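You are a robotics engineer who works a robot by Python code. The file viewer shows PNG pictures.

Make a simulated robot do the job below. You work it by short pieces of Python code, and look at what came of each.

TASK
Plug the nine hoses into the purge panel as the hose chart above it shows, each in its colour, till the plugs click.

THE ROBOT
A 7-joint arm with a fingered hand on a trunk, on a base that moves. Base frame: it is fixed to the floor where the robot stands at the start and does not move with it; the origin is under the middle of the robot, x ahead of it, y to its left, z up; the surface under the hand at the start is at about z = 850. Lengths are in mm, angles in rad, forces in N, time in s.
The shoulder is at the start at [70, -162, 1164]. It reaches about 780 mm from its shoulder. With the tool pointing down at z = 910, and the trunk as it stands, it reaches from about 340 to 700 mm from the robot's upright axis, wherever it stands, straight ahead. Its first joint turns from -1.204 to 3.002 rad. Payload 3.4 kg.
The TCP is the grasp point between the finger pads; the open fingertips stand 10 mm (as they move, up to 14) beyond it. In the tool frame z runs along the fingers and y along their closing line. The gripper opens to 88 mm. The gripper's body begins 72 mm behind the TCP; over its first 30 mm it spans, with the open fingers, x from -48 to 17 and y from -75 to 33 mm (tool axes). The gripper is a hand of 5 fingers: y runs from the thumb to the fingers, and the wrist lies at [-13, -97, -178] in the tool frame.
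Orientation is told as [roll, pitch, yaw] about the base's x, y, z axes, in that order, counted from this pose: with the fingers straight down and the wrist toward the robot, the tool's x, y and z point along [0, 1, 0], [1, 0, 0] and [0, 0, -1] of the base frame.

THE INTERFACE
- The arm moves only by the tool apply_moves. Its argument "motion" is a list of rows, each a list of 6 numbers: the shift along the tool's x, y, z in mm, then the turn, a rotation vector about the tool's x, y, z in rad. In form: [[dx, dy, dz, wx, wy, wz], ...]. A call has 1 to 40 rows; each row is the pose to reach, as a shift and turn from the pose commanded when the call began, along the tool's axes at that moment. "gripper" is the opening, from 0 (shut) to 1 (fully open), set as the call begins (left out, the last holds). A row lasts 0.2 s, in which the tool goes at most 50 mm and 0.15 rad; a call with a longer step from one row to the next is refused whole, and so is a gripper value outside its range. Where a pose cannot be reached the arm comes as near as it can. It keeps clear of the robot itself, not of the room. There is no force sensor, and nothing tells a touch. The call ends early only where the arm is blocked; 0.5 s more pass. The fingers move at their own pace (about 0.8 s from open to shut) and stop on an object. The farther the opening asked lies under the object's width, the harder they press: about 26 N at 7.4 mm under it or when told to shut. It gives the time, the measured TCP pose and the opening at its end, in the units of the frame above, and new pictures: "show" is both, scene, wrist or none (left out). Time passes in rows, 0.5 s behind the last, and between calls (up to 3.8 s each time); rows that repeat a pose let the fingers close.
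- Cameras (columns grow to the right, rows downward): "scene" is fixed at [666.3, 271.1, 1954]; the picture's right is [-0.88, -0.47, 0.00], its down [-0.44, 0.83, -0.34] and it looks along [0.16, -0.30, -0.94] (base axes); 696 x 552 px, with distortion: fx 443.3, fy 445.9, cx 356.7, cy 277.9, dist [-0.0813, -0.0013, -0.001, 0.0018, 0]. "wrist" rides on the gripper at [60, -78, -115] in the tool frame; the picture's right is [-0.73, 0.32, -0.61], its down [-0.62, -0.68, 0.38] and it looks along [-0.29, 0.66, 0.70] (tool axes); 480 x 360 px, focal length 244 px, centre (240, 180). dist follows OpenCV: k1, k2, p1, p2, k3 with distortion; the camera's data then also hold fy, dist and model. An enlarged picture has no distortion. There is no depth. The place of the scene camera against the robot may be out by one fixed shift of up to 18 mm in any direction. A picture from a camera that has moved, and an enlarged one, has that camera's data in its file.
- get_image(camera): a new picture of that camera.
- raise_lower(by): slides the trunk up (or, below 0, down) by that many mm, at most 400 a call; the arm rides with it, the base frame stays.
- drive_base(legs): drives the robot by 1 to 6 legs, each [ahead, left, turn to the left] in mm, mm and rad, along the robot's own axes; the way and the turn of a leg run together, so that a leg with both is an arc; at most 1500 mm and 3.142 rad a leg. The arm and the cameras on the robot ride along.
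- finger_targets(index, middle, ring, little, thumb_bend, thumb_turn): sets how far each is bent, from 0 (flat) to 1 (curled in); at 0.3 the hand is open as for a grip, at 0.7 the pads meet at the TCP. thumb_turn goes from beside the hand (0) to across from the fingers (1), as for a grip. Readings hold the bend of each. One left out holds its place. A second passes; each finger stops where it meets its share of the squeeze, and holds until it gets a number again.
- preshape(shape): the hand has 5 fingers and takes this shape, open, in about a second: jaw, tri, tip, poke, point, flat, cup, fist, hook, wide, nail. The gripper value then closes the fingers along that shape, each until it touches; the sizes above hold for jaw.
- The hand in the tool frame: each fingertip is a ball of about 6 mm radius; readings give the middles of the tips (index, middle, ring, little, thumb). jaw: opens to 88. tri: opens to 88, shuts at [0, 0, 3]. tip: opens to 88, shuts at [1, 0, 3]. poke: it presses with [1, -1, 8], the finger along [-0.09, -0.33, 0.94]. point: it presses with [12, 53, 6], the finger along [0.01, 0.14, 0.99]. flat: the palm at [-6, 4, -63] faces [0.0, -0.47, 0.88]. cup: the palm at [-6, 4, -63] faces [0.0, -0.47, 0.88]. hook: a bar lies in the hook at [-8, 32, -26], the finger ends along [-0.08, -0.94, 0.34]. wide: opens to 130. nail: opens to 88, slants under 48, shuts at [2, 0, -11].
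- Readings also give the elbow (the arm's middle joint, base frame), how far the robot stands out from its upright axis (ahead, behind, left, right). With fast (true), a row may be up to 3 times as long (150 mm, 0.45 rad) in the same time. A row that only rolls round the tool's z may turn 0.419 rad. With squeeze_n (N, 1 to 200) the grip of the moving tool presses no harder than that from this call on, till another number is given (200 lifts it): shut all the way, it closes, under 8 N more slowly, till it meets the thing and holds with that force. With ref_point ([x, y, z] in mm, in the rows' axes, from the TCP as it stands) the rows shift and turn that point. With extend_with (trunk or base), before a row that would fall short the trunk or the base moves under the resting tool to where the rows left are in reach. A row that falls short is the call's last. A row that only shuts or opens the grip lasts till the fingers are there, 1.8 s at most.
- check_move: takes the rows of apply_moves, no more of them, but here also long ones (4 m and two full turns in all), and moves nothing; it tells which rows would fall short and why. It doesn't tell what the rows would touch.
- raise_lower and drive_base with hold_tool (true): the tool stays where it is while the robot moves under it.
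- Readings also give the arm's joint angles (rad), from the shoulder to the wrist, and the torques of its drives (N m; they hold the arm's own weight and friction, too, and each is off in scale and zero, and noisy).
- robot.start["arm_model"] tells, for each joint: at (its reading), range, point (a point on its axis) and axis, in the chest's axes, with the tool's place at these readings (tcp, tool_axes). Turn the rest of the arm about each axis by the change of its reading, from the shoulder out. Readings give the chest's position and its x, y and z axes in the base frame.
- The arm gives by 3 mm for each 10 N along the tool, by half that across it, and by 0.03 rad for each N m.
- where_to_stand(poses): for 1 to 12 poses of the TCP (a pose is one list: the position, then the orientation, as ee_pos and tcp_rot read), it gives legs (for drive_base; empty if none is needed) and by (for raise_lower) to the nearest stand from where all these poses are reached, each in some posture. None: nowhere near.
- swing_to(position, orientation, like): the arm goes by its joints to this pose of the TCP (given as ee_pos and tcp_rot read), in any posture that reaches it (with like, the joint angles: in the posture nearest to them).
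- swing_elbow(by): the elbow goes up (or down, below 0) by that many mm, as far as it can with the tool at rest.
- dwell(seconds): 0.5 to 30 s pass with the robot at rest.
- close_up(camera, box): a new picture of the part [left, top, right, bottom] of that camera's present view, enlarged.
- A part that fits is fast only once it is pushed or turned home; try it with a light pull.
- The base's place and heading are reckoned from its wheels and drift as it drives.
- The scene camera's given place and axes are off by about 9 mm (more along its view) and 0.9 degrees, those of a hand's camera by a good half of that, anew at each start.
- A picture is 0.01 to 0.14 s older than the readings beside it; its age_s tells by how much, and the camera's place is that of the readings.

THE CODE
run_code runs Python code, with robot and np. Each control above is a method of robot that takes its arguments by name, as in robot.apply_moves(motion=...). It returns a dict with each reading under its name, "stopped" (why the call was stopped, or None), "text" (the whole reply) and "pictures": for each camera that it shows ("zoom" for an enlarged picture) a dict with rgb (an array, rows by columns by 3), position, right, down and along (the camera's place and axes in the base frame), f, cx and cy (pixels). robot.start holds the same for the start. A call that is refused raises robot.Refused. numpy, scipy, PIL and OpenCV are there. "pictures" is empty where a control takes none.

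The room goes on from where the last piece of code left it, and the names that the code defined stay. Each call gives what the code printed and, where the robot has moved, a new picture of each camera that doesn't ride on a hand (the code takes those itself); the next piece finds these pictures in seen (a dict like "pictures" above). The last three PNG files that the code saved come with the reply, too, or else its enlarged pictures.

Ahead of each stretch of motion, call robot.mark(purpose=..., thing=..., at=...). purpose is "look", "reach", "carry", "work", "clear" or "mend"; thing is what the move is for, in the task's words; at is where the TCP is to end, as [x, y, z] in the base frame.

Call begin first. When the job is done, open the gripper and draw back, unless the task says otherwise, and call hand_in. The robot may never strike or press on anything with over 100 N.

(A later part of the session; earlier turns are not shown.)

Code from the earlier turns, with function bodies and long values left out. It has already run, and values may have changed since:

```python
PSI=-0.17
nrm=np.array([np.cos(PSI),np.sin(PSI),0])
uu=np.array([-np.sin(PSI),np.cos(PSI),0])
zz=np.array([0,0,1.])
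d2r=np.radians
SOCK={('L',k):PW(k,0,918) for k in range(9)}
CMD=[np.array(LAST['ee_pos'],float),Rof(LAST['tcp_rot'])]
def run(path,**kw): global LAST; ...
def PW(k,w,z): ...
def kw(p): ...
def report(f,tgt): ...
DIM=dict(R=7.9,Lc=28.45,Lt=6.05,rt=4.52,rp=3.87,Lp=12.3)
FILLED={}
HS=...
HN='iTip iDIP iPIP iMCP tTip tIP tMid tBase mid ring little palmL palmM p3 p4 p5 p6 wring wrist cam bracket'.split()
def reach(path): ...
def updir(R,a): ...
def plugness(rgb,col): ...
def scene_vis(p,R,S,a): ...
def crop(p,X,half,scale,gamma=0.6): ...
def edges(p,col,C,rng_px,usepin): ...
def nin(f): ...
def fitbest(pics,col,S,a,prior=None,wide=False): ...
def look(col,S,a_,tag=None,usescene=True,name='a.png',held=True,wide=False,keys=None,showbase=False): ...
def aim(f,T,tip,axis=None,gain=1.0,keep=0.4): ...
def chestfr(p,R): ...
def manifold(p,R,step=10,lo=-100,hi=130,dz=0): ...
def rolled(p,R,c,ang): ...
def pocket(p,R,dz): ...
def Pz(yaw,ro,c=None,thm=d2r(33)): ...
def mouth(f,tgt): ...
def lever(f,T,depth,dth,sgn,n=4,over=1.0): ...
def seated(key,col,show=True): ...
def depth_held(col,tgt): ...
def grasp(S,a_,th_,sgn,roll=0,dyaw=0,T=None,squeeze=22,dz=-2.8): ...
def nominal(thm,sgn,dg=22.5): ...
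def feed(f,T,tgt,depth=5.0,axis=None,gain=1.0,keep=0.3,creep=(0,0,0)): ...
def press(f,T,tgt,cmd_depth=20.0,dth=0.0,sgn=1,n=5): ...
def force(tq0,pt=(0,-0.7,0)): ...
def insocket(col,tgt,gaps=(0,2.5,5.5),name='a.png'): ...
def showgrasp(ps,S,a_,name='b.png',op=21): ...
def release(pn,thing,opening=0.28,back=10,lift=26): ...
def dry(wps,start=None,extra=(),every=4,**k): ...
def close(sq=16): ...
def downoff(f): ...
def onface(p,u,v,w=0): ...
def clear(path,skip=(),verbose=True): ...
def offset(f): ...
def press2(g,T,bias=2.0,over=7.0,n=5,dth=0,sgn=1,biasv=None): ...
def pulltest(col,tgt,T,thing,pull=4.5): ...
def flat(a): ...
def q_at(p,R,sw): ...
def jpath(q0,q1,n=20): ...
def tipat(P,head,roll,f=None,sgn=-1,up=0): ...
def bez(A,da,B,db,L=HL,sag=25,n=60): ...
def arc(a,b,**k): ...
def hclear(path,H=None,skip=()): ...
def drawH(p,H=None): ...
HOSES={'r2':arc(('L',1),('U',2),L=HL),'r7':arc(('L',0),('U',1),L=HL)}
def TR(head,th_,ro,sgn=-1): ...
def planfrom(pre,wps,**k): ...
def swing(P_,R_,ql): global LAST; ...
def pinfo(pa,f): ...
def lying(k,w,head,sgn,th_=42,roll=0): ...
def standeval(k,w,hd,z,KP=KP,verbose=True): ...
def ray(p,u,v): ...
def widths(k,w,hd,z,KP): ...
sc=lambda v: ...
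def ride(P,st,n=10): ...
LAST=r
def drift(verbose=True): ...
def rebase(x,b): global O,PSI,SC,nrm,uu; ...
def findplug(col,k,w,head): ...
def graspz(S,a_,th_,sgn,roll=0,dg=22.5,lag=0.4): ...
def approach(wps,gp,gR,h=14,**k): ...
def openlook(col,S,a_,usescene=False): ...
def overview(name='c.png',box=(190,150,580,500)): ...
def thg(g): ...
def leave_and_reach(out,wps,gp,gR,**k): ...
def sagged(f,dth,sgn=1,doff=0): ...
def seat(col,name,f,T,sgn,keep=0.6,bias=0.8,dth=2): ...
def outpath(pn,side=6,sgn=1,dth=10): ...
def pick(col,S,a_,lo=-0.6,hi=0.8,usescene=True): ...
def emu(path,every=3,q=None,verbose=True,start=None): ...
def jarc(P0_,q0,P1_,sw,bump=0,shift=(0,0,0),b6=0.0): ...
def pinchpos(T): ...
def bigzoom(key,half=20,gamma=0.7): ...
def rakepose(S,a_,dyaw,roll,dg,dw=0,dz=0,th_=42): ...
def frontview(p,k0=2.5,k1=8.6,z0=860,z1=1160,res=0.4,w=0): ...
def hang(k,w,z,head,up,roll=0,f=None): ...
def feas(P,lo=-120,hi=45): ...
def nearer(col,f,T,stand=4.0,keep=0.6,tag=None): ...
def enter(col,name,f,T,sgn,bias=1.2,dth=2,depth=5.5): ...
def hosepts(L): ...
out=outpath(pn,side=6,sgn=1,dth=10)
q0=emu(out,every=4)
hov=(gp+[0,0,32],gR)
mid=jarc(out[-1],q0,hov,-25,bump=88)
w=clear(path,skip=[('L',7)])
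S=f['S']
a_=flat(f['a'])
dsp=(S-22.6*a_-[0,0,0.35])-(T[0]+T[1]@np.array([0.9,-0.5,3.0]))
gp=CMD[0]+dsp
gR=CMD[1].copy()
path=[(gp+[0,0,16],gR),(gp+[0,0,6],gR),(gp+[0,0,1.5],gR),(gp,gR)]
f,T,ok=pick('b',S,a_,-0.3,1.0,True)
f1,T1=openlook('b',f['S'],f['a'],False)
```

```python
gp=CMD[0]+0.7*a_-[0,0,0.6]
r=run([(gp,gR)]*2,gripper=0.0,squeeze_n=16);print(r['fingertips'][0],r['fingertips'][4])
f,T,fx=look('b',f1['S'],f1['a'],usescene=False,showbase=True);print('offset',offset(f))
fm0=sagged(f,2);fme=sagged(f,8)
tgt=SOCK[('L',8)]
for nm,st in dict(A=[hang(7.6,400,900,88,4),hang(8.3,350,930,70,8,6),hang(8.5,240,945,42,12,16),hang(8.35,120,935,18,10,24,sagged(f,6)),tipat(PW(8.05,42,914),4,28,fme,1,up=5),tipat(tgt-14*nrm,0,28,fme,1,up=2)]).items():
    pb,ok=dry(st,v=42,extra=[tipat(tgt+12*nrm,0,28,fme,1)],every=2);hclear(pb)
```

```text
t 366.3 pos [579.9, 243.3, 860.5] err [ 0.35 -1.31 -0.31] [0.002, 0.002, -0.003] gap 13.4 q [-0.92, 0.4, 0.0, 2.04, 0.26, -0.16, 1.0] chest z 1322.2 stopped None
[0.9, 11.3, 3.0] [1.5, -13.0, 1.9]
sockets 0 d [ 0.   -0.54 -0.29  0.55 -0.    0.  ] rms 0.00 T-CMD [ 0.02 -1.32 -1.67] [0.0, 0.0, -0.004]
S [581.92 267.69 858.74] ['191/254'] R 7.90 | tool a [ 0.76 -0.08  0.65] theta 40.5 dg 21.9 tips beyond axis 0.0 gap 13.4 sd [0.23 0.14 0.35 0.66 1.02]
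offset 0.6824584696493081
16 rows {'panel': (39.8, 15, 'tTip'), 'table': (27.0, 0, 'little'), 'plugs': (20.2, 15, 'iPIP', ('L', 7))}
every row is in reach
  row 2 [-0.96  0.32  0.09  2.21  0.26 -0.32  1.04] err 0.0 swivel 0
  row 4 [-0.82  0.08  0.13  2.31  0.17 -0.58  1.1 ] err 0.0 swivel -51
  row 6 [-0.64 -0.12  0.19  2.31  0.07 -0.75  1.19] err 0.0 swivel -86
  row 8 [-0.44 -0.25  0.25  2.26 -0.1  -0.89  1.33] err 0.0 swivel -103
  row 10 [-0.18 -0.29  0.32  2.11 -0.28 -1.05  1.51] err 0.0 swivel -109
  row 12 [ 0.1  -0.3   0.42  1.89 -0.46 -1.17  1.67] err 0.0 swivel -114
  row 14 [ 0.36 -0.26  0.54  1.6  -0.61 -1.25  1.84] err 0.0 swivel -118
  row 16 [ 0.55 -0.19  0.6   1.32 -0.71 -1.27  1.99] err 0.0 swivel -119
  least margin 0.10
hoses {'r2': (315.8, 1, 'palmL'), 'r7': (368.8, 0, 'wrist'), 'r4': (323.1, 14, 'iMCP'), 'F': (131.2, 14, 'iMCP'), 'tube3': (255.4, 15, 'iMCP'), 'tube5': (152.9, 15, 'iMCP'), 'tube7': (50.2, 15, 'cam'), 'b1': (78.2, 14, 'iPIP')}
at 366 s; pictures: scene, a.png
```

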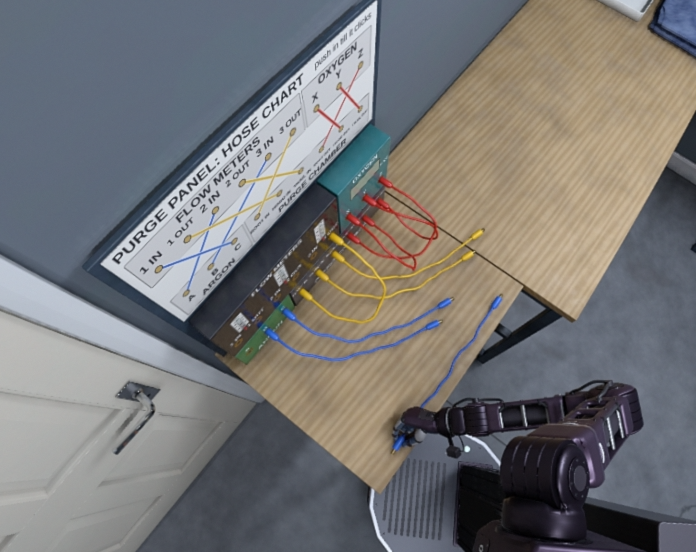

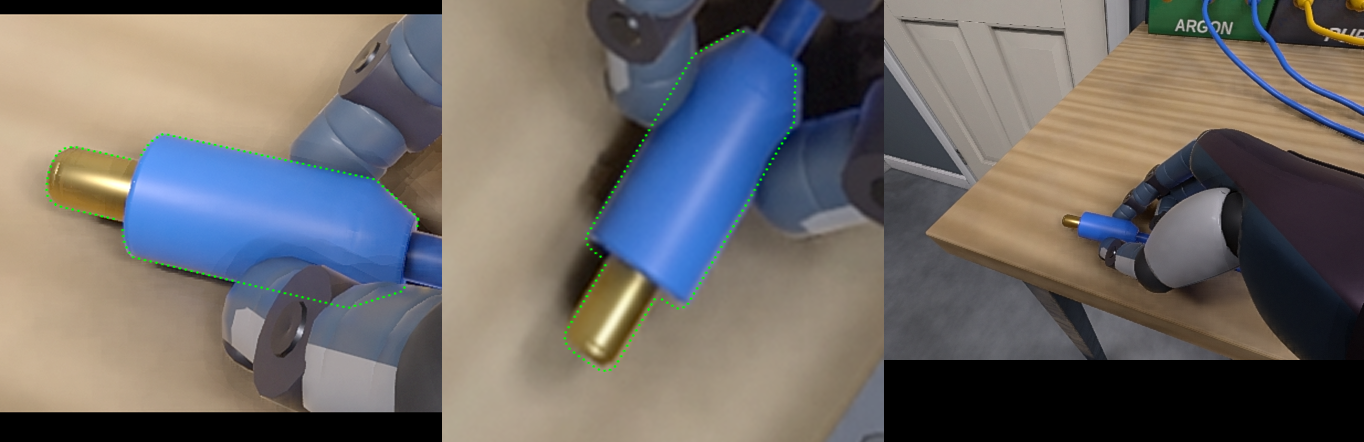

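```python
robot.mark(purpose='carry',thing='blue hose plug to ARGON A',at=pb[-1][0].round().tolist())
r=run(pb)
TQ0=np.array(LAST['joint torques'])
f,T,fx=look('b',fme,None,showbase=True);report(f,tgt);print('offset',offset(f))
overview('c.png');
```

```text
t 371.1 pos [940.3, 241.9, 907.0] err [ 1.83 -0.52 -1.64] [-0.002, 0.0, -0.002] gap 13.9 q [0.46, -0.02, 0.31, 1.32, -0.5, -1.4, 2.18] chest z 1323.2 stopped None
sockets 1 d [-0.13  0.18 -0.46 -0.33 -0.16 -0.24] rms 0.01 T-CMD [ 0.97  0.38 -3.07] [-0.002, -0.0, 0.001]
S [963.77 239.86 902.14] ['194/256', '44/87'] R 7.96 | tool a [ 0.81 -0.07  0.58] theta 35.4 dg 22.1 tips beyond axis -1.9 gap 13.9 sd [0.13 0.04 0.55 0.17 1.21]
tip from socket: left 1.32 up -6.73 depth -12.97 | axis left 1.0 up -0.7 deg
offset -1.2583688454638062
at 371 s; pictures: scene, a.png, c.png
```

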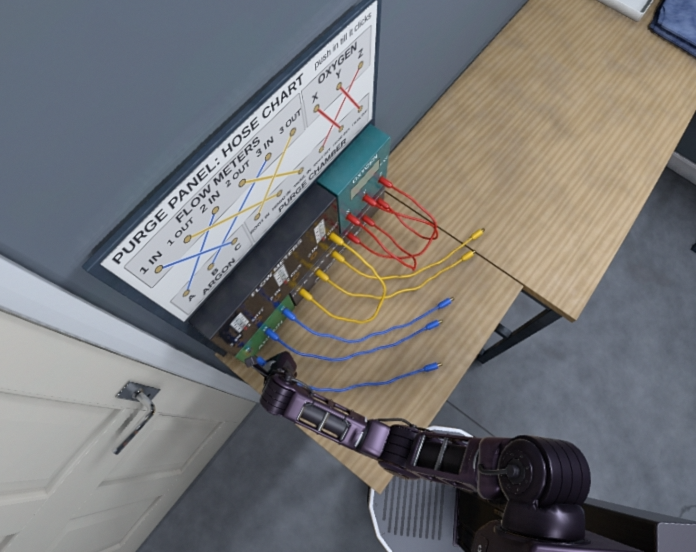

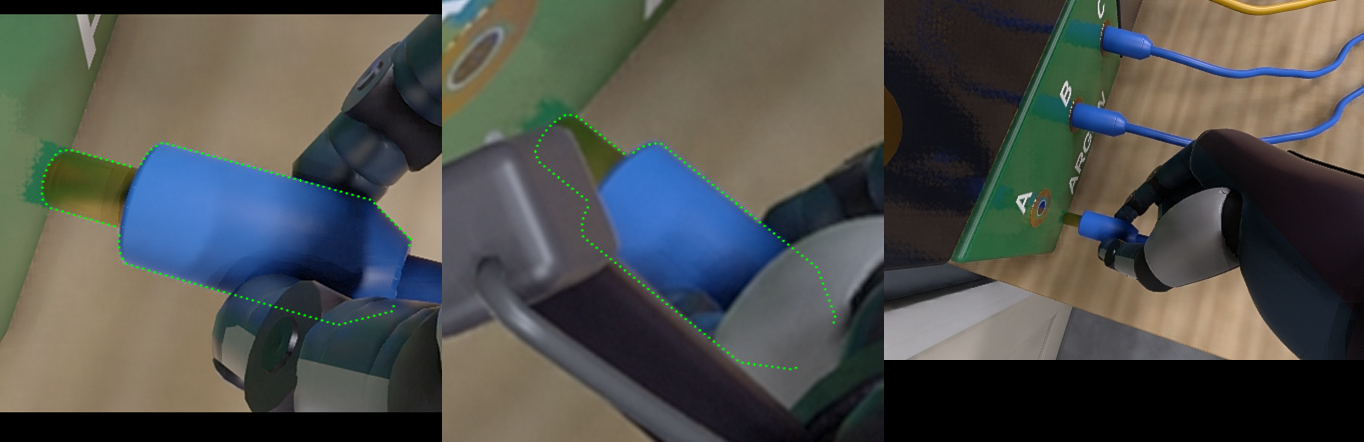

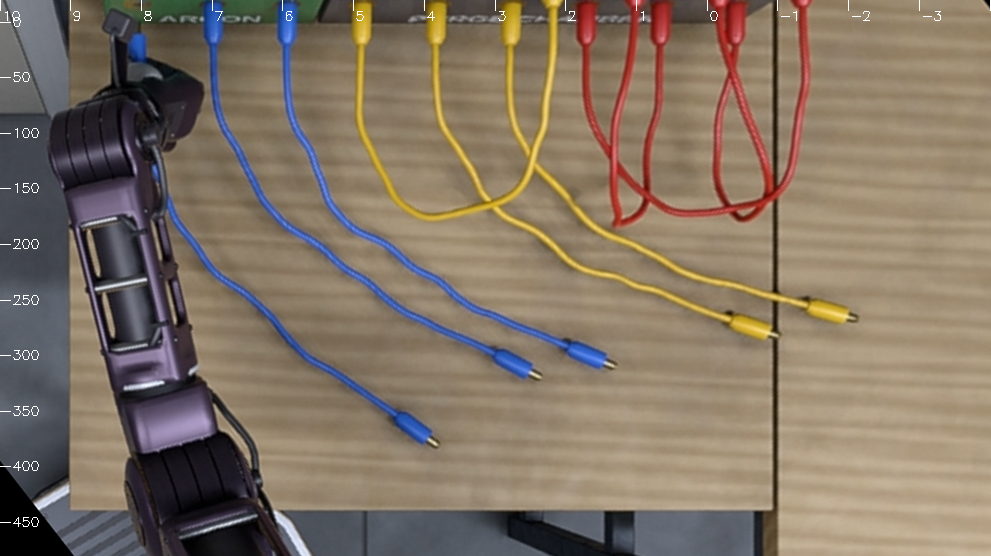

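```python
f,T=nearer('b',f,T)
f1,T1,fx=look('b',f,None,usescene=False,name='b.png');report(f1,tgt);print('offset',offset(f1))
```

```text
every row is in reach
t 372.3 pos [949.3, 240.1, 912.1] err [ 1.77 -0.3  -1.62] [-0.004, 0.001, -0.002] gap 13.9 q [0.49, -0.01, 0.31, 1.29, -0.51, -1.39, 2.2] chest z 1323.2 stopped None
sockets 1 d [ 0.24 -0.66 -0.18  0.7   0.4   0.13] rms 0.01 T-CMD [ 0.96 -0.26 -2.69] [-0.002, 0.001, -0.002]
S [972.79 236.62 908.12] ['198/256', '39/88'] R 7.96 | tool a [ 0.82 -0.08  0.57] theta 34.6 dg 22.1 tips beyond axis -2.0 gap 13.9 sd [0.15 0.05 0.56 0.16 1.17]
tip from socket: left -0.60 up -0.44 depth -3.53 | axis left -0.2 up 0.8 deg
offset -1.3045667357161224
sockets 1 d [ 0.24 -0.65 -0.18  0.69  0.4   0.12] rms 0.01 T-CMD [ 0.96 -0.26 -2.69] [-0.002, 0.001, -0.002]
S [972.66 236.65 908.63] ['196/258'] R 7.90 | tool a [ 0.82 -0.07  0.57] theta 35.2 dg 22.0 tips beyond axis -1.3 gap 13.9 sd [0.12 0.05 0.43 0.17 1.15]
tip from socket: left -0.59 up -0.08 depth -3.67 | axis left -0.2 up 0.1 deg
offset -0.614166291344203
at 372 s; pictures: scene, a.png, b.png
```

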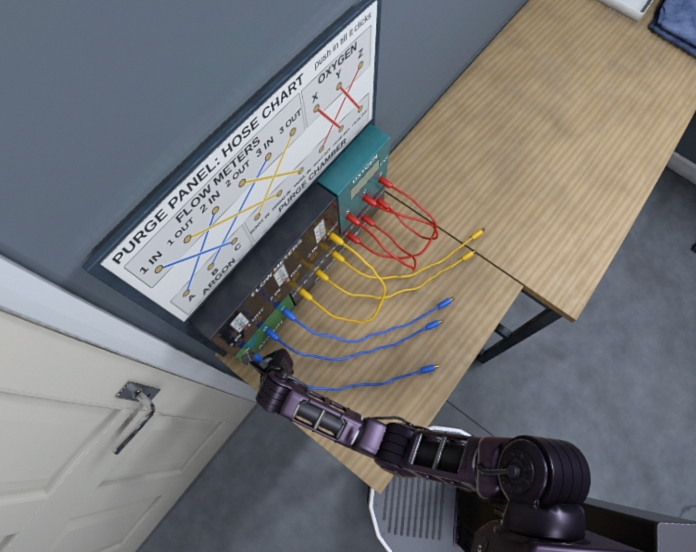

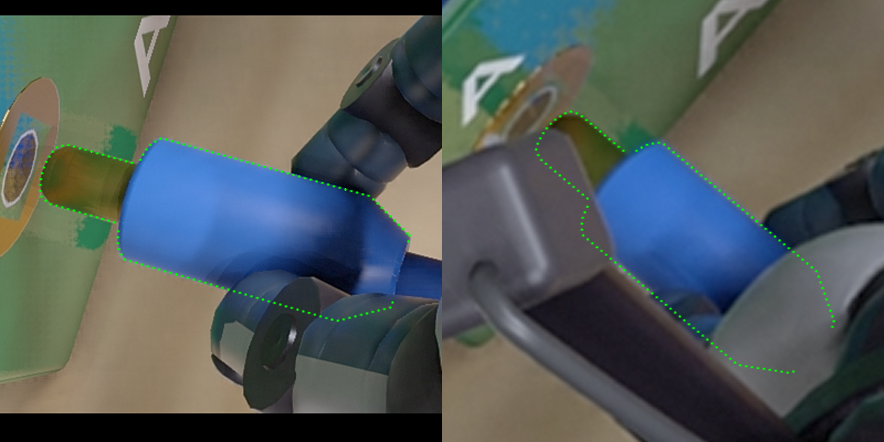

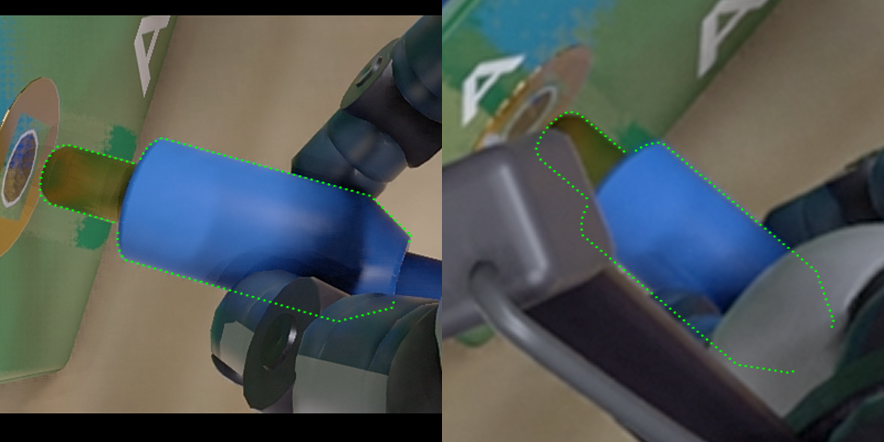

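```python
g,T=enter('b','blue hose plug into ARGON A',f,T,1,bias=1.3,dth=3)
```

```text
4 rows {'panel': (12.3, 3, 'tTip'), 'table': (55.9, 3, 'iDIP'), 'plugs': (14.2, 3, 'iPIP', ('L', 7))}
every row is in reach
t 373.3 pos [956.2, 238.8, 910.2] err [-0.33 -0.65 -3.96] [-0.004, 0.001, 0.0] gap 13.9 q [0.52, 0.0, 0.31, 1.25, -0.51, -1.37, 2.21] chest z 1323.2 stopped None
gap 8.83 lean left 0.2 up -0.9 ['145/272', '15/88'] dg 22.2 lag [0.24 0.76 3.09] F [ 3.3  -0.53 -0.27] [ 0.9 11.3  3. ] [ -0.4 -12.3   1.5]
theta 36.2 offset -0.06
pinch from socket axis: toward thumb 0.54 toward hand 0.77 depth -30.06
6 rows {'panel': (3.1, 5, 'tTip'), 'table': (55.7, 0, 'iDIP'), 'plugs': (14.9, 0, 'iPIP', ('L', 7))}
t 375.1 pos [971.8, 237.7, 911.3] err [-2.68  0.   -3.2 ] [0.002, 0.006, 0.001] gap 12.1 q [0.56, 0.01, 0.31, 1.16, -0.54, -1.3, 2.26] chest z 1322.5 stopped None
gap -0.78 lean left 0.2 up 3.9 ['130/276', '27/88'] dg 16.7 lag [2.31 0.7  4.43] F [ 9.56 -0.16 -0.7 ] [0.5 8.1 1.8] [-0.4 -6.5  0.6]
theta 34.8 offset -0.35
1 rows {'panel': (5.4, 0, 'tTip'), 'table': (51.4, 0, 'iDIP'), 'plugs': (12.5, 0, 'iPIP', ('L', 7))}
pinch from socket axis: toward thumb 1.37 toward hand -0.60 depth -14.05
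at 375 s; pictures: scene, b.png, a.png
```

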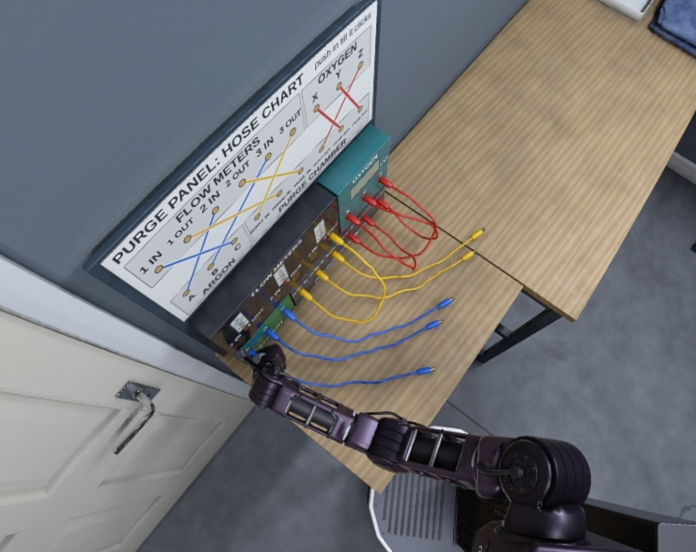

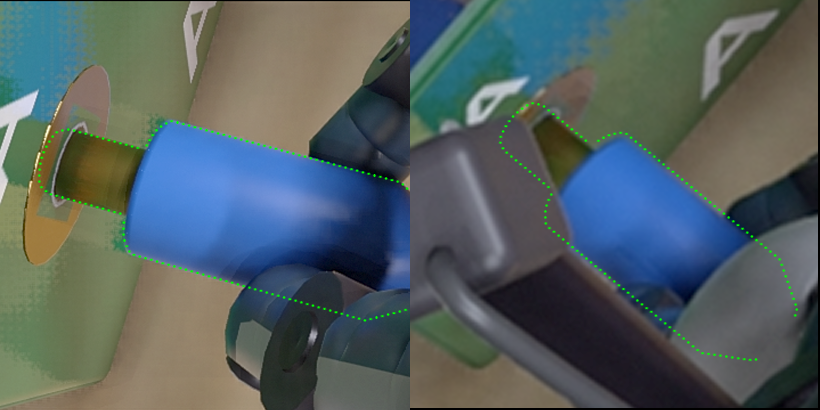

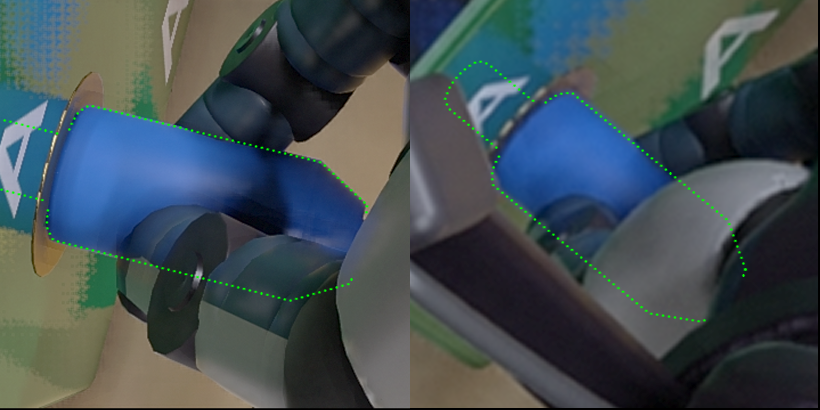

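```python
pn,g=pulltest('b',tgt,(T[0]+3.2*zz,T[1]),'blue plug in ARGON A',pull=5.0)
```

```text
t 376.0 pos [967.9, 238.5, 910.3] err [ 2.72 -0.1  -2.97] [-0.001, 0.001, 0.001] gap 7.4 q [0.53, 0.0, 0.31, 1.2, -0.54, -1.31, 2.26] chest z 1323.4 stopped None
gap -0.56 lean left -1.1 up 4.2 ['142/274', '18/87'] dg 17.9 lag [-2.7   0.5   3.62] F [-4.41 -0.71  0.99] [1.4 7.1 2.7] [ 3.7 -8.7  2.1]
at 376 s; pictures: scene, a.png
```

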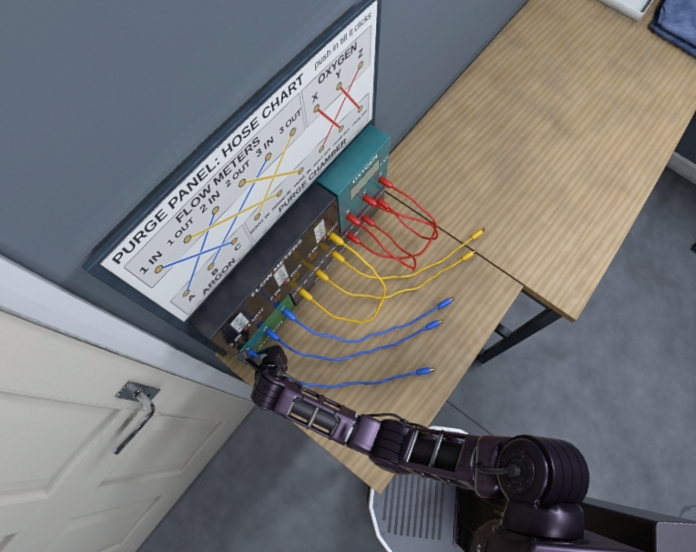

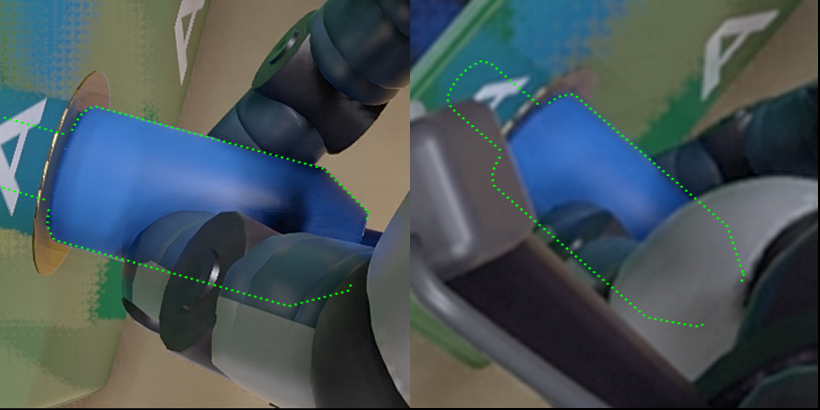

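```python
FILLED[('L',8)]='b'
LY={}
for n_,(col,k_,w_,h_) in dict(b3=('b',2.65,315,-117),b9=('b',4.2,362,-129),b1=('b',1.5,306,-113),y6=('y',-0.75,278,-110),y5=('y',-1.85,263,-105)).items():
    S,a_,ps=findplug(col,k_,w_,h_);LY[n_]=(col,S,a_)
    print(n_,[ (ro,feas(graspz(S,a_,42,-1,roll=ro,lag=1.0))) for ro in (-15,0,15)])
fU=nominal(d2r(36),-1)
for k_ in range(4,9):
    for ro in (-30,-42,-58):
        P=tipat(SOCK[('U',k_)]+DIM['Lp']*nrm+6*nrm,0,ro,fU,-1);w=clear([P],verbose=False)
        dt=min(np.min(np.linalg.norm((P[0]+HS[:,:3]@P[1].T)[:,None]-HOSES[t_][None],axis=2).min(1)-HS[:,3]-3) for t_ in('tube3','tube5','tube7'))
        print('U',k_,ro,feas(P,-150,90),w['panel'],w['plugs'],'tube %.1f'%dt)
print(HN);print(HS)
```

```text
b S [619.4  -57.71 856.7 ] kw [  2.54 313.83] head -117.8 [-0.61 -0.79 -0.  ] ['84/84']
b3 [(-15, '-117..-97'), (0, '-102..-72'), (15, '-99..-59')]
b S [587.79  61.21 856.7 ] kw [  4.29 365.26] head -131.5 [-0.78 -0.63  0.  ] ['82/88']
b9 [(-15, 'X'), (0, 'X'), (15, 'X')]
b S [ 616.83 -124.98  856.7 ] kw [  1.49 304.88] head -113.0 [-0.54 -0.84 -0.  ] ['80/80']
b1 [(-15, '-118..41'), (0, '-111..-31'), (15, '-115..-15')]
y S [ 617.88 -274.74  856.7 ] kw [ -0.83 278.3 ] head -109.1 [-0.48 -0.87 -0.  ] ['71/76']
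y6 [(-15, '-116..43'), (0, '-110..39'), (15, '-115..44')]
y S [ 620.51 -345.85  856.7 ] kw [ -1.92 263.58] head -106.0 [-0.44 -0.9  -0.  ] ['69/74']
y5 [(-15, '-118..41'), (0, '-112..37'), (15, '-119..40')]
U 4 -30 -41..28 (np.float64(4.2), 0, 'little') (np.float64(32.9), 0, 'tTip', ('U', 3)) tube 14.1
U 4 -42 -29..30 (np.float64(4.2), 0, 'little') (np.float64(35.8), 0, 'tTip', ('U', 3)) tube 17.4
U 4 -58 -147..32 (np.float64(4.2), 0, 'little') (np.float64(40.4), 0, 'tTip', ('U', 3)) tube 12.8
U 5 -30 -38..31 (np.float64(4.2), 0, 'little') (np.float64(81.9), 0, 'iTip', ('L', 5)) tube -8.0
U 5 -42 -27..32 (np.float64(4.2), 0, 'little') (np.float64(78.4), 0, 'iTip', ('L', 5)) tube -3.0
U 5 -58 -145..34 (np.float64(4.2), 0, 'little') (np.float64(74.6), 0, 'iTip', ('L', 5)) tube 8.4
U 6 -30 -36..33 (np.float64(4.2), 0, 'little') (np.float64(81.9), 0, 'iTip', ('L', 6)) tube 14.1
U 6 -42 -15..34 (np.float64(4.2), 0, 'little') (np.float64(78.4), 0, 'iTip', ('L', 6)) tube 17.4
U 6 -58 -144..35 (np.float64(4.2), 0, 'little') (np.float64(74.6), 0, 'iTip', ('L', 6)) tube 12.8
U 7 -30 -35..34 (np.float64(4.2), 0, 'little') (np.float64(81.9), 0, 'iTip', ('L', 7)) tube -8.0
U 7 -42 -14..35 (np.float64(4.2), 0, 'little') (np.float64(78.4), 0, 'iTip', ('L', 7)) tube -3.0
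U 7 -58 -134..35 (np.float64(4.2), 0, 'little') (np.float64(74.6), 0, 'iTip', ('L', 7)) tube 8.4
U 8 -30 -34..35 (np.float64(4.2), 0, 'little') (np.float64(81.9), 0, 'iTip', ('L', 8)) tube 14.1
U 8 -42 -14..35 (np.float64(4.3), 0, 'little') (np.float64(78.4), 0, 'iTip', ('L', 8)) tube 17.5
U 8 -58 -135..44 (np.float64(7.8), 0, 'little') (np.float64(74.6), 0, 'iTip', ('L', 8)) tube 21.5
['iTip', 'iDIP', 'iPIP', 'iMCP', 'tTip', 'tIP', 'tMid', 'tBase', 'mid', 'ring', 'little', 'palmL', 'palmM', 'p3', 'p4', 'p5', 'p6', 'wring', 'wrist', 'cam', 'bracket']
[[   0.   18.    3.    7.]
 [   0.   24.  -15.    8.]
 [   3.   29.  -35.    9.]
 [   8.   25.  -68.   11.]
 [   0.  -19.    3.    8.]
 [   0.  -30.  -18.    9.]
 [   3.  -41.  -45.   13.]
 [   5.  -50.  -70.   15.]
 [  -7.    5.  -32.   12.]
 [ -22.    5.  -38.   12.]
 [ -35.    3.  -43.   11.]
 [ -38.   20.  -72.   12.]
 [ -15.   20.  -72.   13.]
 [ -32.  -10.  -90.   17.]
 [   0.  -10.  -90.   18.]
 [ -30.  -38. -108.   18.]
 [   2.  -38. -108.   18.]
 [ -13.  -64. -134.   38.]
 [ -13.  -97. -178.   48.]
 [  63.  -86. -122.   15.]
 [  35.  -76. -128.    8.]]
at 376 s; pictures: 2101_zoom.png, 2102_zoom.png, 2103_zoom.png
```

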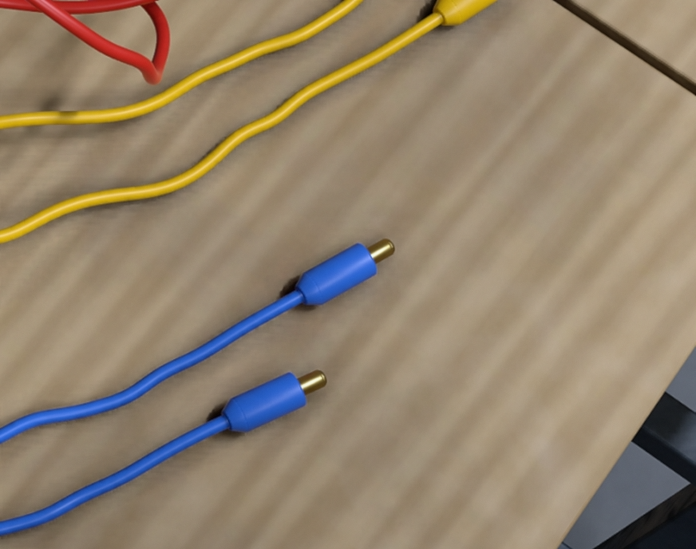

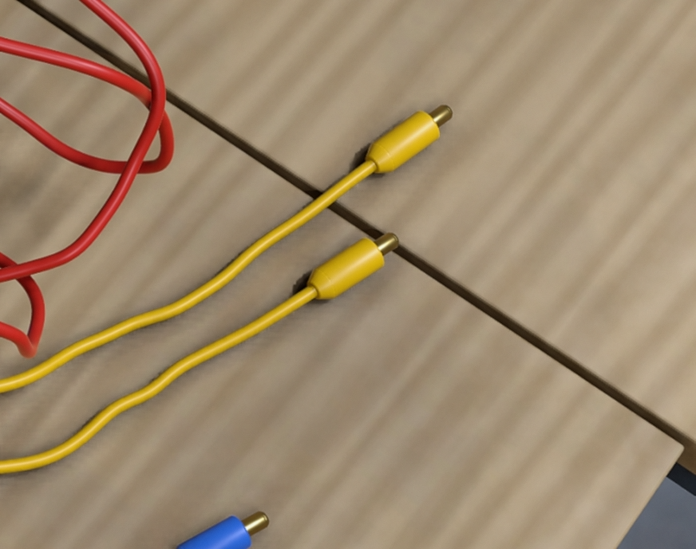

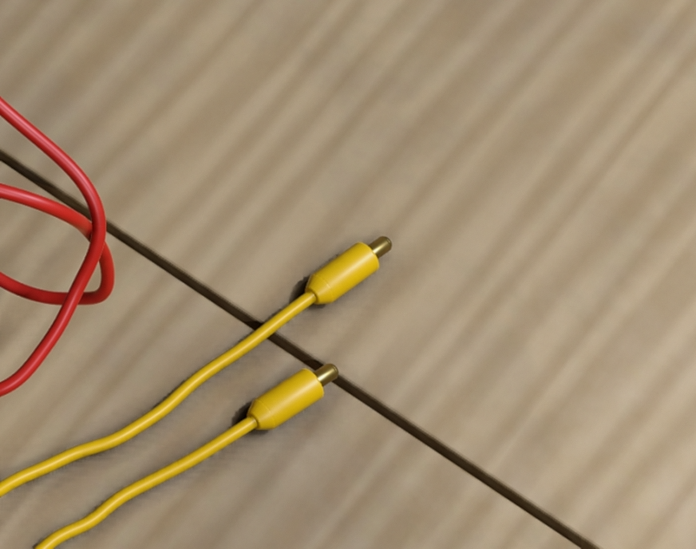

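```python
KP={}
for n_ in ('y6','y5','b3','b9','b1'): KP[n_]=graspz(LY[n_][1],LY[n_][2],42,-1,lag=1.0)
for k_,ro in ((7,-58),(5,-58),(4,-42),(6,-42),(8,-42)): KP['U%d'%k_]=tipat(SOCK[('U',k_)]+(DIM['Lp']+4)*nrm,0,ro,fU,-1)
KP['mid']=tipat(PW(6,165,1040),-45,-25,fU,-1,up=12)
print(list(KP));b0=np.array(LAST['chest position']);print(kw(b0),np.degrees(LAST['robot x, y, heading'][2]-PSI))
print('now',widths(*kw(b0),np.degrees(LAST['robot x, y, heading'][2]-PSI),b0[2],KP))
res=[]
for k_ in (8.5,9.3,10,10.8,11.6):
  for w_ in (695,760):
    for hd in (-10,10,30):
      for z_ in (1250,1320,1400):
        o=widths(k_,w_,hd,z_,KP);res.append((k_,w_,hd,z_,o))
res.sort(key=lambda r:-(min(r[4])*10+np.mean(r[4])))
for r_ in res[:14]:print(r_)
```

```text
['y6', 'y5', 'b3', 'b9', 'b1', 'U7', 'U5', 'U4', 'U6', 'U8', 'mid']
[  7.81 689.99] 30.56400805900851
now [140, 140, 30, 0, 70, 40, 50, 70, 60, 60, 0]
(9.3, 695, 10, 1400, [-1, -1, 140, 10, 140, 140, 140, 140, 140, 140, 10])
(10, 695, 30, 1400, [-1, -1, 140, 40, 140, 110, 140, 140, 120, 110, 40])
(11.6, 695, 30, 1400, [-1, -1, 140, 140, -1, 140, 140, -1, 140, 120, 120])
(8.5, 695, 10, 1400, [0, -1, 60, 0, 140, 140, 140, 140, 140, 140, 10])
(9.3, 695, 30, 1400, [-1, -1, 140, 20, 140, 90, 140, 140, 120, 110, 0])
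(10, 695, 10, 1400, [-1, -1, 140, 20, 140, 140, 140, 0, 140, 140, 40])
(10.8, 695, 30, 1400, [-1, -1, 140, 60, 0, 140, 140, 0, 140, 120, 130])
(10.8, 695, 10, 1400, [-1, -1, 140, 40, 0, 140, 140, -1, 140, 140, 110])
(8.5, 760, 30, 1320, [140, -1, 40, 0, 140, 70, 90, 130, 100, 100, 0])
(8.5, 695, 30, 1400, [0, -1, 80, 10, 140, 80, 140, 130, 110, 110, 0])
(11.6, 695, 10, 1320, [-1, -1, 140, 30, 140, 90, 140, -1, 100, 90, 40])
(9.3, 760, 30, 1400, [-1, -1, 140, 20, 140, 140, 0, -1, 140, 140, 40])
(8.5, 695, 10, 1320, [140, 0, 30, 0, 70, 50, 70, 100, 90, 80, 0])
(9.3, 695, 10, 1320, [140, -1, 50, 0, 140, 50, 80, 100, 90, 80, 10])
at 376 s; pictures: none, as the robot has not moved
```

```python
col,S,a_=LY['y5']
gp,gR=graspz(S,a_,42,-1,dg=22.5,lag=1.0)
print('pick');manifold(gp,gR,lo=-130,hi=70)
print('U5');manifold(*KP['U5'],lo=-150,hi=70)
print('U7');manifold(*KP['U7'],lo=-150,hi=70)
print('mid');manifold(*tipat(PW(4.5,165,1040),-45,-30,fU,-1,up=12),lo=-150,hi=70)
```

```text
pick
 -123 [ 0.28  0.54  1.92  0.92  0.01 -0.49 -1.56] 0.64 elbow z 1080
 -113 [ 0.21  0.52  1.81  0.92  0.01 -0.49 -1.39] 0.76 elbow z 1074
 -103 [ 0.12  0.51  1.69  0.92  0.   -0.49 -1.21] 0.88 elbow z 1069
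  -93 [ 0.04  0.5   1.57  0.92 -0.   -0.49 -1.03] 0.89 elbow z 1067
  -83 [-0.04  0.51  1.45  0.92 -0.01 -0.49 -0.85] 0.89 elbow z 1068
  -73 [-0.12  0.52  1.33  0.92 -0.01 -0.49 -0.67] 0.89 elbow z 1071
  -63 [-0.2   0.54  1.21  0.92 -0.01 -0.49 -0.5 ] 0.89 elbow z 1076
  -53 [-0.27  0.57  1.09  0.92 -0.02 -0.49 -0.32] 0.88 elbow z 1083
  -43 [-0.35  0.61  0.97  0.92 -0.02 -0.49 -0.14] 0.81 elbow z 1093
  -33 [-0.42  0.65  0.85  0.92 -0.02 -0.49  0.03] 0.74 elbow z 1104
  -23 [-0.48  0.7   0.73  0.92 -0.02 -0.5   0.21] 0.67 elbow z 1116
  -13 [-0.54  0.76  0.61  0.92 -0.02 -0.5   0.39] 0.61 elbow z 1129
   -3 [-0.59  0.82  0.49  0.92 -0.02 -0.5   0.56] 0.56 elbow z 1143
    7 [-0.64  0.88  0.36  0.92 -0.02 -0.5   0.73] 0.51 elbow z 1157
   17 [-0.67  0.95  0.23  0.92 -0.02 -0.5   0.91] 0.48 elbow z 1171
   27 [-0.69  1.02  0.09  0.92 -0.02 -0.51  1.08] 0.46 elbow z 1184
   37 [-0.69  1.09 -0.07  0.92 -0.02 -0.51  1.25] 0.46 elbow z 1195
   47 [-0.67  1.16 -0.25  0.92 -0.01 -0.51  1.42] 0.48 elbow z 1206
   57 [-0.6   1.23 -0.47  0.92 -0.01 -0.51  1.6 ] 0.55 elbow z 1214
   67 [-0.46  1.29 -0.76  0.92 -0.01 -0.51  1.77] 0.69 elbow z 1221
U5
 -146 [ 0.94 -0.14  1.2   1.49 -0.81 -1.2  -2.71] 0.21 elbow z 1150
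 -136 [ 0.84 -0.09  1.05  1.49 -0.72 -1.29 -2.61] 0.12 elbow z 1128
 -126 [ 0.75 -0.03  0.91  1.49 -0.63 -1.37 -2.51] 0.04 elbow z 1110
 -116 [ 0.67  0.04  0.78  1.49 -0.53 -1.44 -2.4 ] -0.03 elbow z 1096
 -106 [ 0.6   0.13  0.65  1.49 -0.42 -1.5  -2.28] -0.08 elbow z 1086
  -96 [ 0.54  0.22  0.52  1.49 -0.3  -1.54 -2.17] -0.13 elbow z 1080
  -86 [ 0.49  0.31  0.4   1.49 -0.19 -1.57 -2.04] -0.16 elbow z 1080
  -76 [ 0.45  0.42  0.27  1.49 -0.07 -1.59 -1.92] -0.17 elbow z 1085
  -66 [ 0.43  0.52  0.15  1.49  0.06 -1.59 -1.79] -0.18 elbow z 1094
  -56 [ 0.42  0.63  0.02  1.49  0.18 -1.57 -1.66] -0.16 elbow z 1108
  -46 [ 0.42  0.74 -0.12  1.49  0.3  -1.54 -1.54] -0.13 elbow z 1126
  -36 [ 0.45  0.85 -0.28  1.49  0.41 -1.5  -1.42] -0.09 elbow z 1147
  -26 [ 0.52  0.95 -0.47  1.49  0.52 -1.44 -1.31] -0.03 elbow z 1171
  -16 [ 0.63  1.04 -0.7   1.49  0.62 -1.37 -1.2 ] 0.04 elbow z 1198
   -6 [ 0.8   1.11 -0.98  1.49  0.72 -1.3  -1.1 ] 0.12 elbow z 1225
    4 [ 1.04  1.16 -1.34  1.49  0.81 -1.21 -1.  ] 0.21 elbow z 1254
   14 [ 1.31  1.16 -1.72  1.49  0.89 -1.11 -0.91] 0.30 elbow z 1281
   24 [ 1.56  1.13 -2.09  1.49  0.97 -1.01 -0.82] 0.40 elbow z 1308
   34 [ 1.74  1.06 -2.39  1.49  1.04 -0.9  -0.74] 0.18 elbow z 1333
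   44 [ 1.87  0.97 -2.63  1.49  1.1  -0.79 -0.65] -0.06 elbow z 1354
   54 [ 1.94  0.87 -2.82  1.49  1.16 -0.68 -0.57] -0.26 elbow z 1373
   64 [ 1.98  0.76 -2.99  1.49  1.22 -0.56 -0.49] -0.42 elbow z 1387
U7
 -145 [ 0.93 -0.31  1.01  1.38 -0.99 -1.18 -2.34] 0.09 elbow z 1155
 -135 [ 0.84 -0.25  0.85  1.38 -0.89 -1.28 -2.26] 0.14 elbow z 1135
 -125 [ 0.77 -0.18  0.69  1.38 -0.78 -1.36 -2.18] 0.05 elbow z 1119
 -115 [ 0.71 -0.1   0.54  1.38 -0.67 -1.44 -2.09] -0.03 elbow z 1106
 -105 [ 0.67 -0.    0.4   1.38 -0.55 -1.51 -1.99] -0.10 elbow z 1097
  -95 [ 0.63  0.09  0.25  1.38 -0.42 -1.57 -1.89] -0.15 elbow z 1093
  -85 [ 0.61  0.19  0.12  1.38 -0.3  -1.61 -1.78] -0.19 elbow z 1093
  -75 [ 0.61  0.29 -0.02  1.38 -0.16 -1.64 -1.66] -0.22 elbow z 1098
  -65 [ 0.62  0.4  -0.17  1.38 -0.03 -1.65 -1.54] -0.23 elbow z 1107
  -55 [ 0.65  0.49 -0.32  1.38  0.11 -1.64 -1.42] -0.23 elbow z 1120
  -45 [ 0.7   0.59 -0.49  1.38  0.25 -1.62 -1.31] -0.21 elbow z 1137
  -35 [ 0.76  0.67 -0.67  1.38  0.38 -1.58 -1.19] -0.17 elbow z 1157
  -25 [ 0.86  0.75 -0.88  1.38  0.5  -1.53 -1.08] -0.12 elbow z 1180
  -15 [ 0.98  0.8  -1.1   1.38  0.62 -1.47 -0.98] -0.06 elbow z 1204
   -5 [ 1.12  0.84 -1.34  1.38  0.74 -1.39 -0.89] 0.02 elbow z 1230
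    5 [ 1.27  0.85 -1.6   1.38  0.85 -1.31 -0.8 ] 0.10 elbow z 1256
   15 [ 1.42  0.83 -1.85  1.38  0.95 -1.22 -0.73] 0.20 elbow z 1282
   25 [ 1.56  0.79 -2.09  1.38  1.05 -1.12 -0.66] 0.30 elbow z 1306
   35 [ 1.67  0.73 -2.31  1.38  1.15 -1.01 -0.6 ] 0.25 elbow z 1329
   45 [ 1.76  0.65 -2.51  1.38  1.25 -0.9  -0.54] 0.05 elbow z 1349
   55 [ 1.82  0.57 -2.69  1.38  1.35 -0.78 -0.5 ] -0.13 elbow z 1365
   65 [ 1.86  0.47 -2.85  1.38  1.45 -0.67 -0.47] -0.29 elbow z 1378
mid
 -143 [ 0.67 -0.47  1.17  2.27 -0.56 -1.31 -2.1 ] -0.07 elbow z 1105
 -133 [ 0.53 -0.4   1.01  2.27 -0.54 -1.4  -1.95] 0.00 elbow z 1077
 -123 [ 0.4  -0.31  0.87  2.27 -0.51 -1.48 -1.81] -0.07 elbow z 1054
 -113 [ 0.29 -0.21  0.75  2.27 -0.47 -1.56 -1.66] -0.15 elbow z 1037
 -103 [ 0.2  -0.1   0.63  2.27 -0.41 -1.63 -1.51] -0.22 elbow z 1025
  -93 [ 0.12  0.02  0.54  2.27 -0.35 -1.7  -1.35] -0.28 elbow z 1020
  -83 [ 0.05  0.15  0.45  2.27 -0.27 -1.75 -1.19] -0.33 elbow z 1022
  -73 [-0.01  0.29  0.36  2.27 -0.19 -1.79 -1.02] -0.37 elbow z 1030
  -63 [-0.06  0.42  0.28  2.27 -0.11 -1.81 -0.85] -0.40 elbow z 1044
  -53 [-0.1   0.56  0.21  2.27 -0.01 -1.82 -0.68] -0.41 elbow z 1065
  -43 [-0.13  0.71  0.13  2.27  0.08 -1.82 -0.51] -0.40 elbow z 1090
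  -33 [-0.15  0.85  0.04  2.27  0.17 -1.8  -0.34] -0.38 elbow z 1120
  -23 [-0.15  1.   -0.05  2.27  0.25 -1.76 -0.17] -0.35 elbow z 1153
  -13 [-0.11  1.14 -0.18  2.27  0.33 -1.71 -0.01] -0.30 elbow z 1189
   -3 [ 0.    1.28 -0.38  2.27  0.39 -1.65  0.15] -0.24 elbow z 1227
    7 [ 0.38  1.41 -0.85  2.27  0.45 -1.59  0.3 ] -0.17 elbow z 1265
   17 [ 1.38  1.44 -1.93  2.27  0.5  -1.51  0.45] -0.10 elbow z 1301
   27 [ 1.99  1.34 -2.63  2.27  0.53 -1.43  0.6 ] -0.06 elbow z 1336
   37 [ 2.17  1.2  -2.9   2.27  0.55 -1.34  0.75] -0.33 elbow z 1368
   47 [ 2.23  1.06 -3.05  2.27  0.56 -1.25  0.89] -0.48 elbow z 1396
   57 [ 2.24  0.91  3.13  2.27  0.56 -1.16  1.04] -0.57 elbow z 1419
   67 [ 2.23  0.76  3.04  2.27  0.54 -1.07  1.2 ] -0.48 elbow z 1436
at 376 s; pictures: none, as the robot has not moved
```

```python
b0=np.array(LAST['chest position']);hd0=np.degrees(LAST['robot x, y, heading'][2]-PSI)
K2=dict(y5=KP['y5'],y6=KP['y6'],U5=KP['U5'],U7=KP['U7'],
  m1=tipat(PW(1.0,290,960),-90,-5,fU,-1,up=5),m2=tipat(PW(2.8,230,1030),-65,-20,fU,-1,up=10),m3=tipat(PW(4.3,150,1050),-35,-40,fU,-1,up=10),m4=tipat(PW(5,58,1035),-8,-55,fU,-1,up=6),
  m3b=tipat(PW(5.6,170,1050),-40,-40,fU,-1,up=10),m4b=tipat(PW(6.7,75,1035),-12,-55,fU,-1,up=6))
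print(list(K2))
for z_ in (1320,1350,1375,1400,1425,1450):print(z_,widths(*kw(b0),hd0,z_,K2))
for st in ((7,760,20),(7.8,780,30),(6.5,720,20),(6,700,10)):
  for z_ in (1320,1370,1420):print(st,z_,widths(*st,z_,K2))
```

```text
['y5', 'y6', 'U5', 'U7', 'm1', 'm2', 'm3', 'm4', 'm3b', 'm4b']
1320 [140, 140, 50, 40, 100, 0, 0, 10, 0, 10]
1350 [140, 140, 50, 40, 100, 0, 0, 30, 0, 10]
1375 [0, 140, 70, 60, 110, 0, 0, 30, 0, 10]
1400 [-1, 140, 90, 70, 120, 30, 10, 40, 0, 20]
1425 [-1, 0, 140, 110, 140, 90, 20, 60, 0, 30]
1450 [-1, -1, 140, 140, 140, 140, 30, 110, 0, 30]
(7, 760, 20) 1320 [140, 140, 140, -1, 20, 0, 10, 40, 10, 30]
(7, 760, 20) 1370 [0, 140, 0, -1, 140, 10, 20, 50, 10, 40]
(7, 760, 20) 1420 [-1, 0, -1, -1, 140, 20, 30, 140, 20, 80]
(7.8, 780, 30) 1320 [-1, 140, 140, 0, 110, 0, 10, 50, 0, 30]
(7.8, 780, 30) 1370 [-1, 0, 0, -1, 140, 20, 30, 60, 10, 50]
(7.8, 780, 30) 1420 [-1, -1, -1, -1, 140, 140, 50, 140, 20, 70]
(6.5, 720, 20) 1320 [140, 140, 60, 0, 10, 0, 10, 30, 10, 20]
(6.5, 720, 20) 1370 [140, 140, 120, -1, 40, 0, 10, 40, 10, 20]
(6.5, 720, 20) 1420 [0, 140, 140, -1, 80, 0, 10, 60, 10, 40]
(6, 700, 10) 1320 [140, 80, 60, -1, 0, 0, 10, 30, 0, 20]
(6, 700, 10) 1370 [140, 140, 140, -1, 20, 0, 20, 40, 10, 30]
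(6, 700, 10) 1420 [140, 140, 0, -1, 50, 0, 20, 60, 10, 50]
at 376 s; pictures: none, as the robot has not moved
```

```python
HOSES['b3']=hosepts([(7,34,909),(7,80,895),(6.7,125,865),(6.2,175,854),(5.1,228,853),(4.1,272,853),(3.1,298,856)])
HOSES['b9']=hosepts([(8,34,909),(8,80,895),(7.8,130,865),(7.3,205,854),(6.0,290,853),(4.7,345,856)])
out=outpath(pn,side=6,sgn=1,dth=10);clear(out,skip=[('L',8)]);hclear(out,skip=['b9'])
q0=emu(out,every=4)
col,S,a_=LY['y5'];gp,gR=graspz(S,a_,42,-1,dg=22.5,lag=1.0)
hov=(gp+[0,0,30],gR)
for sw,bump,sh in ((-45,100,-110),(-30,90,-140)):
    mid=jarc(out[-1],q0,hov,sw,bump=bump,shift=sh*nrm)
    print([ (kw(p).round(1).tolist(),round(p[2])) for p,R in mid])
    path=planfrom(out,mid,v=48,w=0.14);clear(path,skip=[('L',8)]);hclear(path,skip=['b9']);reach(path);emu(path,3)
```

```text
4 rows {'panel': (7.5, 0, 'tTip'), 'table': (54.6, 0, 'iDIP'), 'plugs': (14.2, 0, 'iPIP', ('L', 7))}
hoses {'r2': (322.4, 2, 'iMCP'), 'r7': (385.9, 2, 'iMCP'), 'r4': (323.7, 2, 'iMCP'), 'F': (137.2, 2, 'iMCP'), 'tube3': (244.1, 2, 'iMCP'), 'tube5': (135.7, 2, 'iMCP'), 'tube7': (36.0, 1, 'cam'), 'b1': (77.9, 2, 'iPIP'), 'b3': (20.6, 0, 'iPIP')}
  row 4 [ 0.45 -0.05  0.3   1.37 -0.65 -1.28  2.37] err 0.0 swivel -101
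  least margin 0.10
[([7.1, 79.7], 921), ([6.2, 130.9], 909), ([5.3, 179.6], 900), ([4.3, 222.1], 894), ([3.3, 255.3], 889), ([2.2, 277.3], 884), ([1.2, 287.5], 880), ([0.2, 286.4], 879), ([-0.7, 275.3], 881), ([-1.6, 256.6], 889)]
22 rows {'panel': (7.5, 0, 'tTip'), 'table': (35.2, 17, 'tIP'), 'plugs': (10.7, 5, 'iTip', ('L', 7))}
hoses {'r2': (45.1, 15, 'iMCP'), 'r7': (36.6, 17, 'iMCP'), 'r4': (47.3, 16, 'iMCP'), 'F': (-2.5, 9, 'iDIP'), 'tube3': (196.8, 8, 'iMCP'), 'tube5': (131.6, 5, 'iMCP'), 'tube7': (36.0, 1, 'cam'), 'b1': (8.3, 7, 'iTip'), 'b3': (3.3, 5, 'iTip')}
every row is in reach
  row 3 [ 0.5  -0.01  0.32  1.28 -0.58 -1.3   2.29] err 0.0 swivel -101
  row 6 [ 0.31 -0.06  0.37  1.57 -0.6  -1.34  2.06] err 0.0 swivel -101
  row 9 [ 0.07 -0.09  0.58  1.89 -0.48 -1.37  1.44] err 0.0 swivel -99
  row 12 [-0.21  0.03  0.74  2.01 -0.23 -1.37  1.02] err 0.0 swivel -77
  row 15 [-0.49  0.24  0.83  1.88 -0.01 -1.2   0.75] err 0.0 swivel -48
  row 18 [-0.65  0.47  0.83  1.56  0.09 -0.93  0.51] err 0.0 swivel -27
  row 21 [-0.65  0.71  0.73  1.15  0.07 -0.64  0.33] err 0.0 swivel -15
  row 22 [-0.64  0.75  0.71  1.08  0.06 -0.6   0.3 ] err 0.0 swivel -14
  least margin 0.03
[([7.1, 91.3], 915), ([6.2, 153.2], 898), ([5.2, 210.9], 886), ([4.2, 259.7], 877), ([3.2, 295.8], 872), ([2.1, 317.1], 869), ([1.1, 322.6], 868), ([0.2, 312.9], 871), ([-0.7, 289.9], 877), ([-1.6, 256.6], 889)]
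23 rows {'panel': (7.5, 0, 'tTip'), 'table': (24.9, 16, 'tIP'), 'plugs': (14.2, 0, 'iPIP', ('L', 7))}
hoses {'r2': (80.5, 16, 'iMCP'), 'r7': (55.4, 19, 'iMCP'), 'r4': (78.3, 18, 'iMCP'), 'F': (17.4, 9, 'iPIP'), 'tube3': (217.1, 7, 'iMCP'), 'tube5': (135.7, 2, 'iMCP'), 'tube7': (36.0, 1, 'cam'), 'b1': (4.1, 13, 'iTip'), 'b3': (2.8, 5, 'iTip')}
every row is in reach
  row 3 [ 0.5  -0.01  0.32  1.28 -0.58 -1.3   2.29] err 0.0 swivel -101
  row 6 [ 0.28 -0.07  0.36  1.59 -0.61 -1.33  2.09] err 0.0 swivel -101
  row 9 [-0.01 -0.09  0.5   1.91 -0.49 -1.36  1.61] err 0.0 swivel -95
  row 12 [-0.34  0.03  0.6   2.05 -0.27 -1.34  1.3 ] err 0.0 swivel -70
  row 15 [-0.64  0.22  0.69  1.96 -0.06 -1.18  1.07] err 0.0 swivel -36
  row 18 [-0.81  0.46  0.72  1.69  0.04 -0.95  0.86] err 0.0 swivel -14
  row 21 [-0.81  0.74  0.63  1.28  0.07 -0.7   0.66] err 0.0 swivel -1
  row 23 [-0.75  0.86  0.54  1.08  0.06 -0.59  0.58] err 0.0 swivel 2
  least margin 0.05
at 376 s; pictures: scene
```

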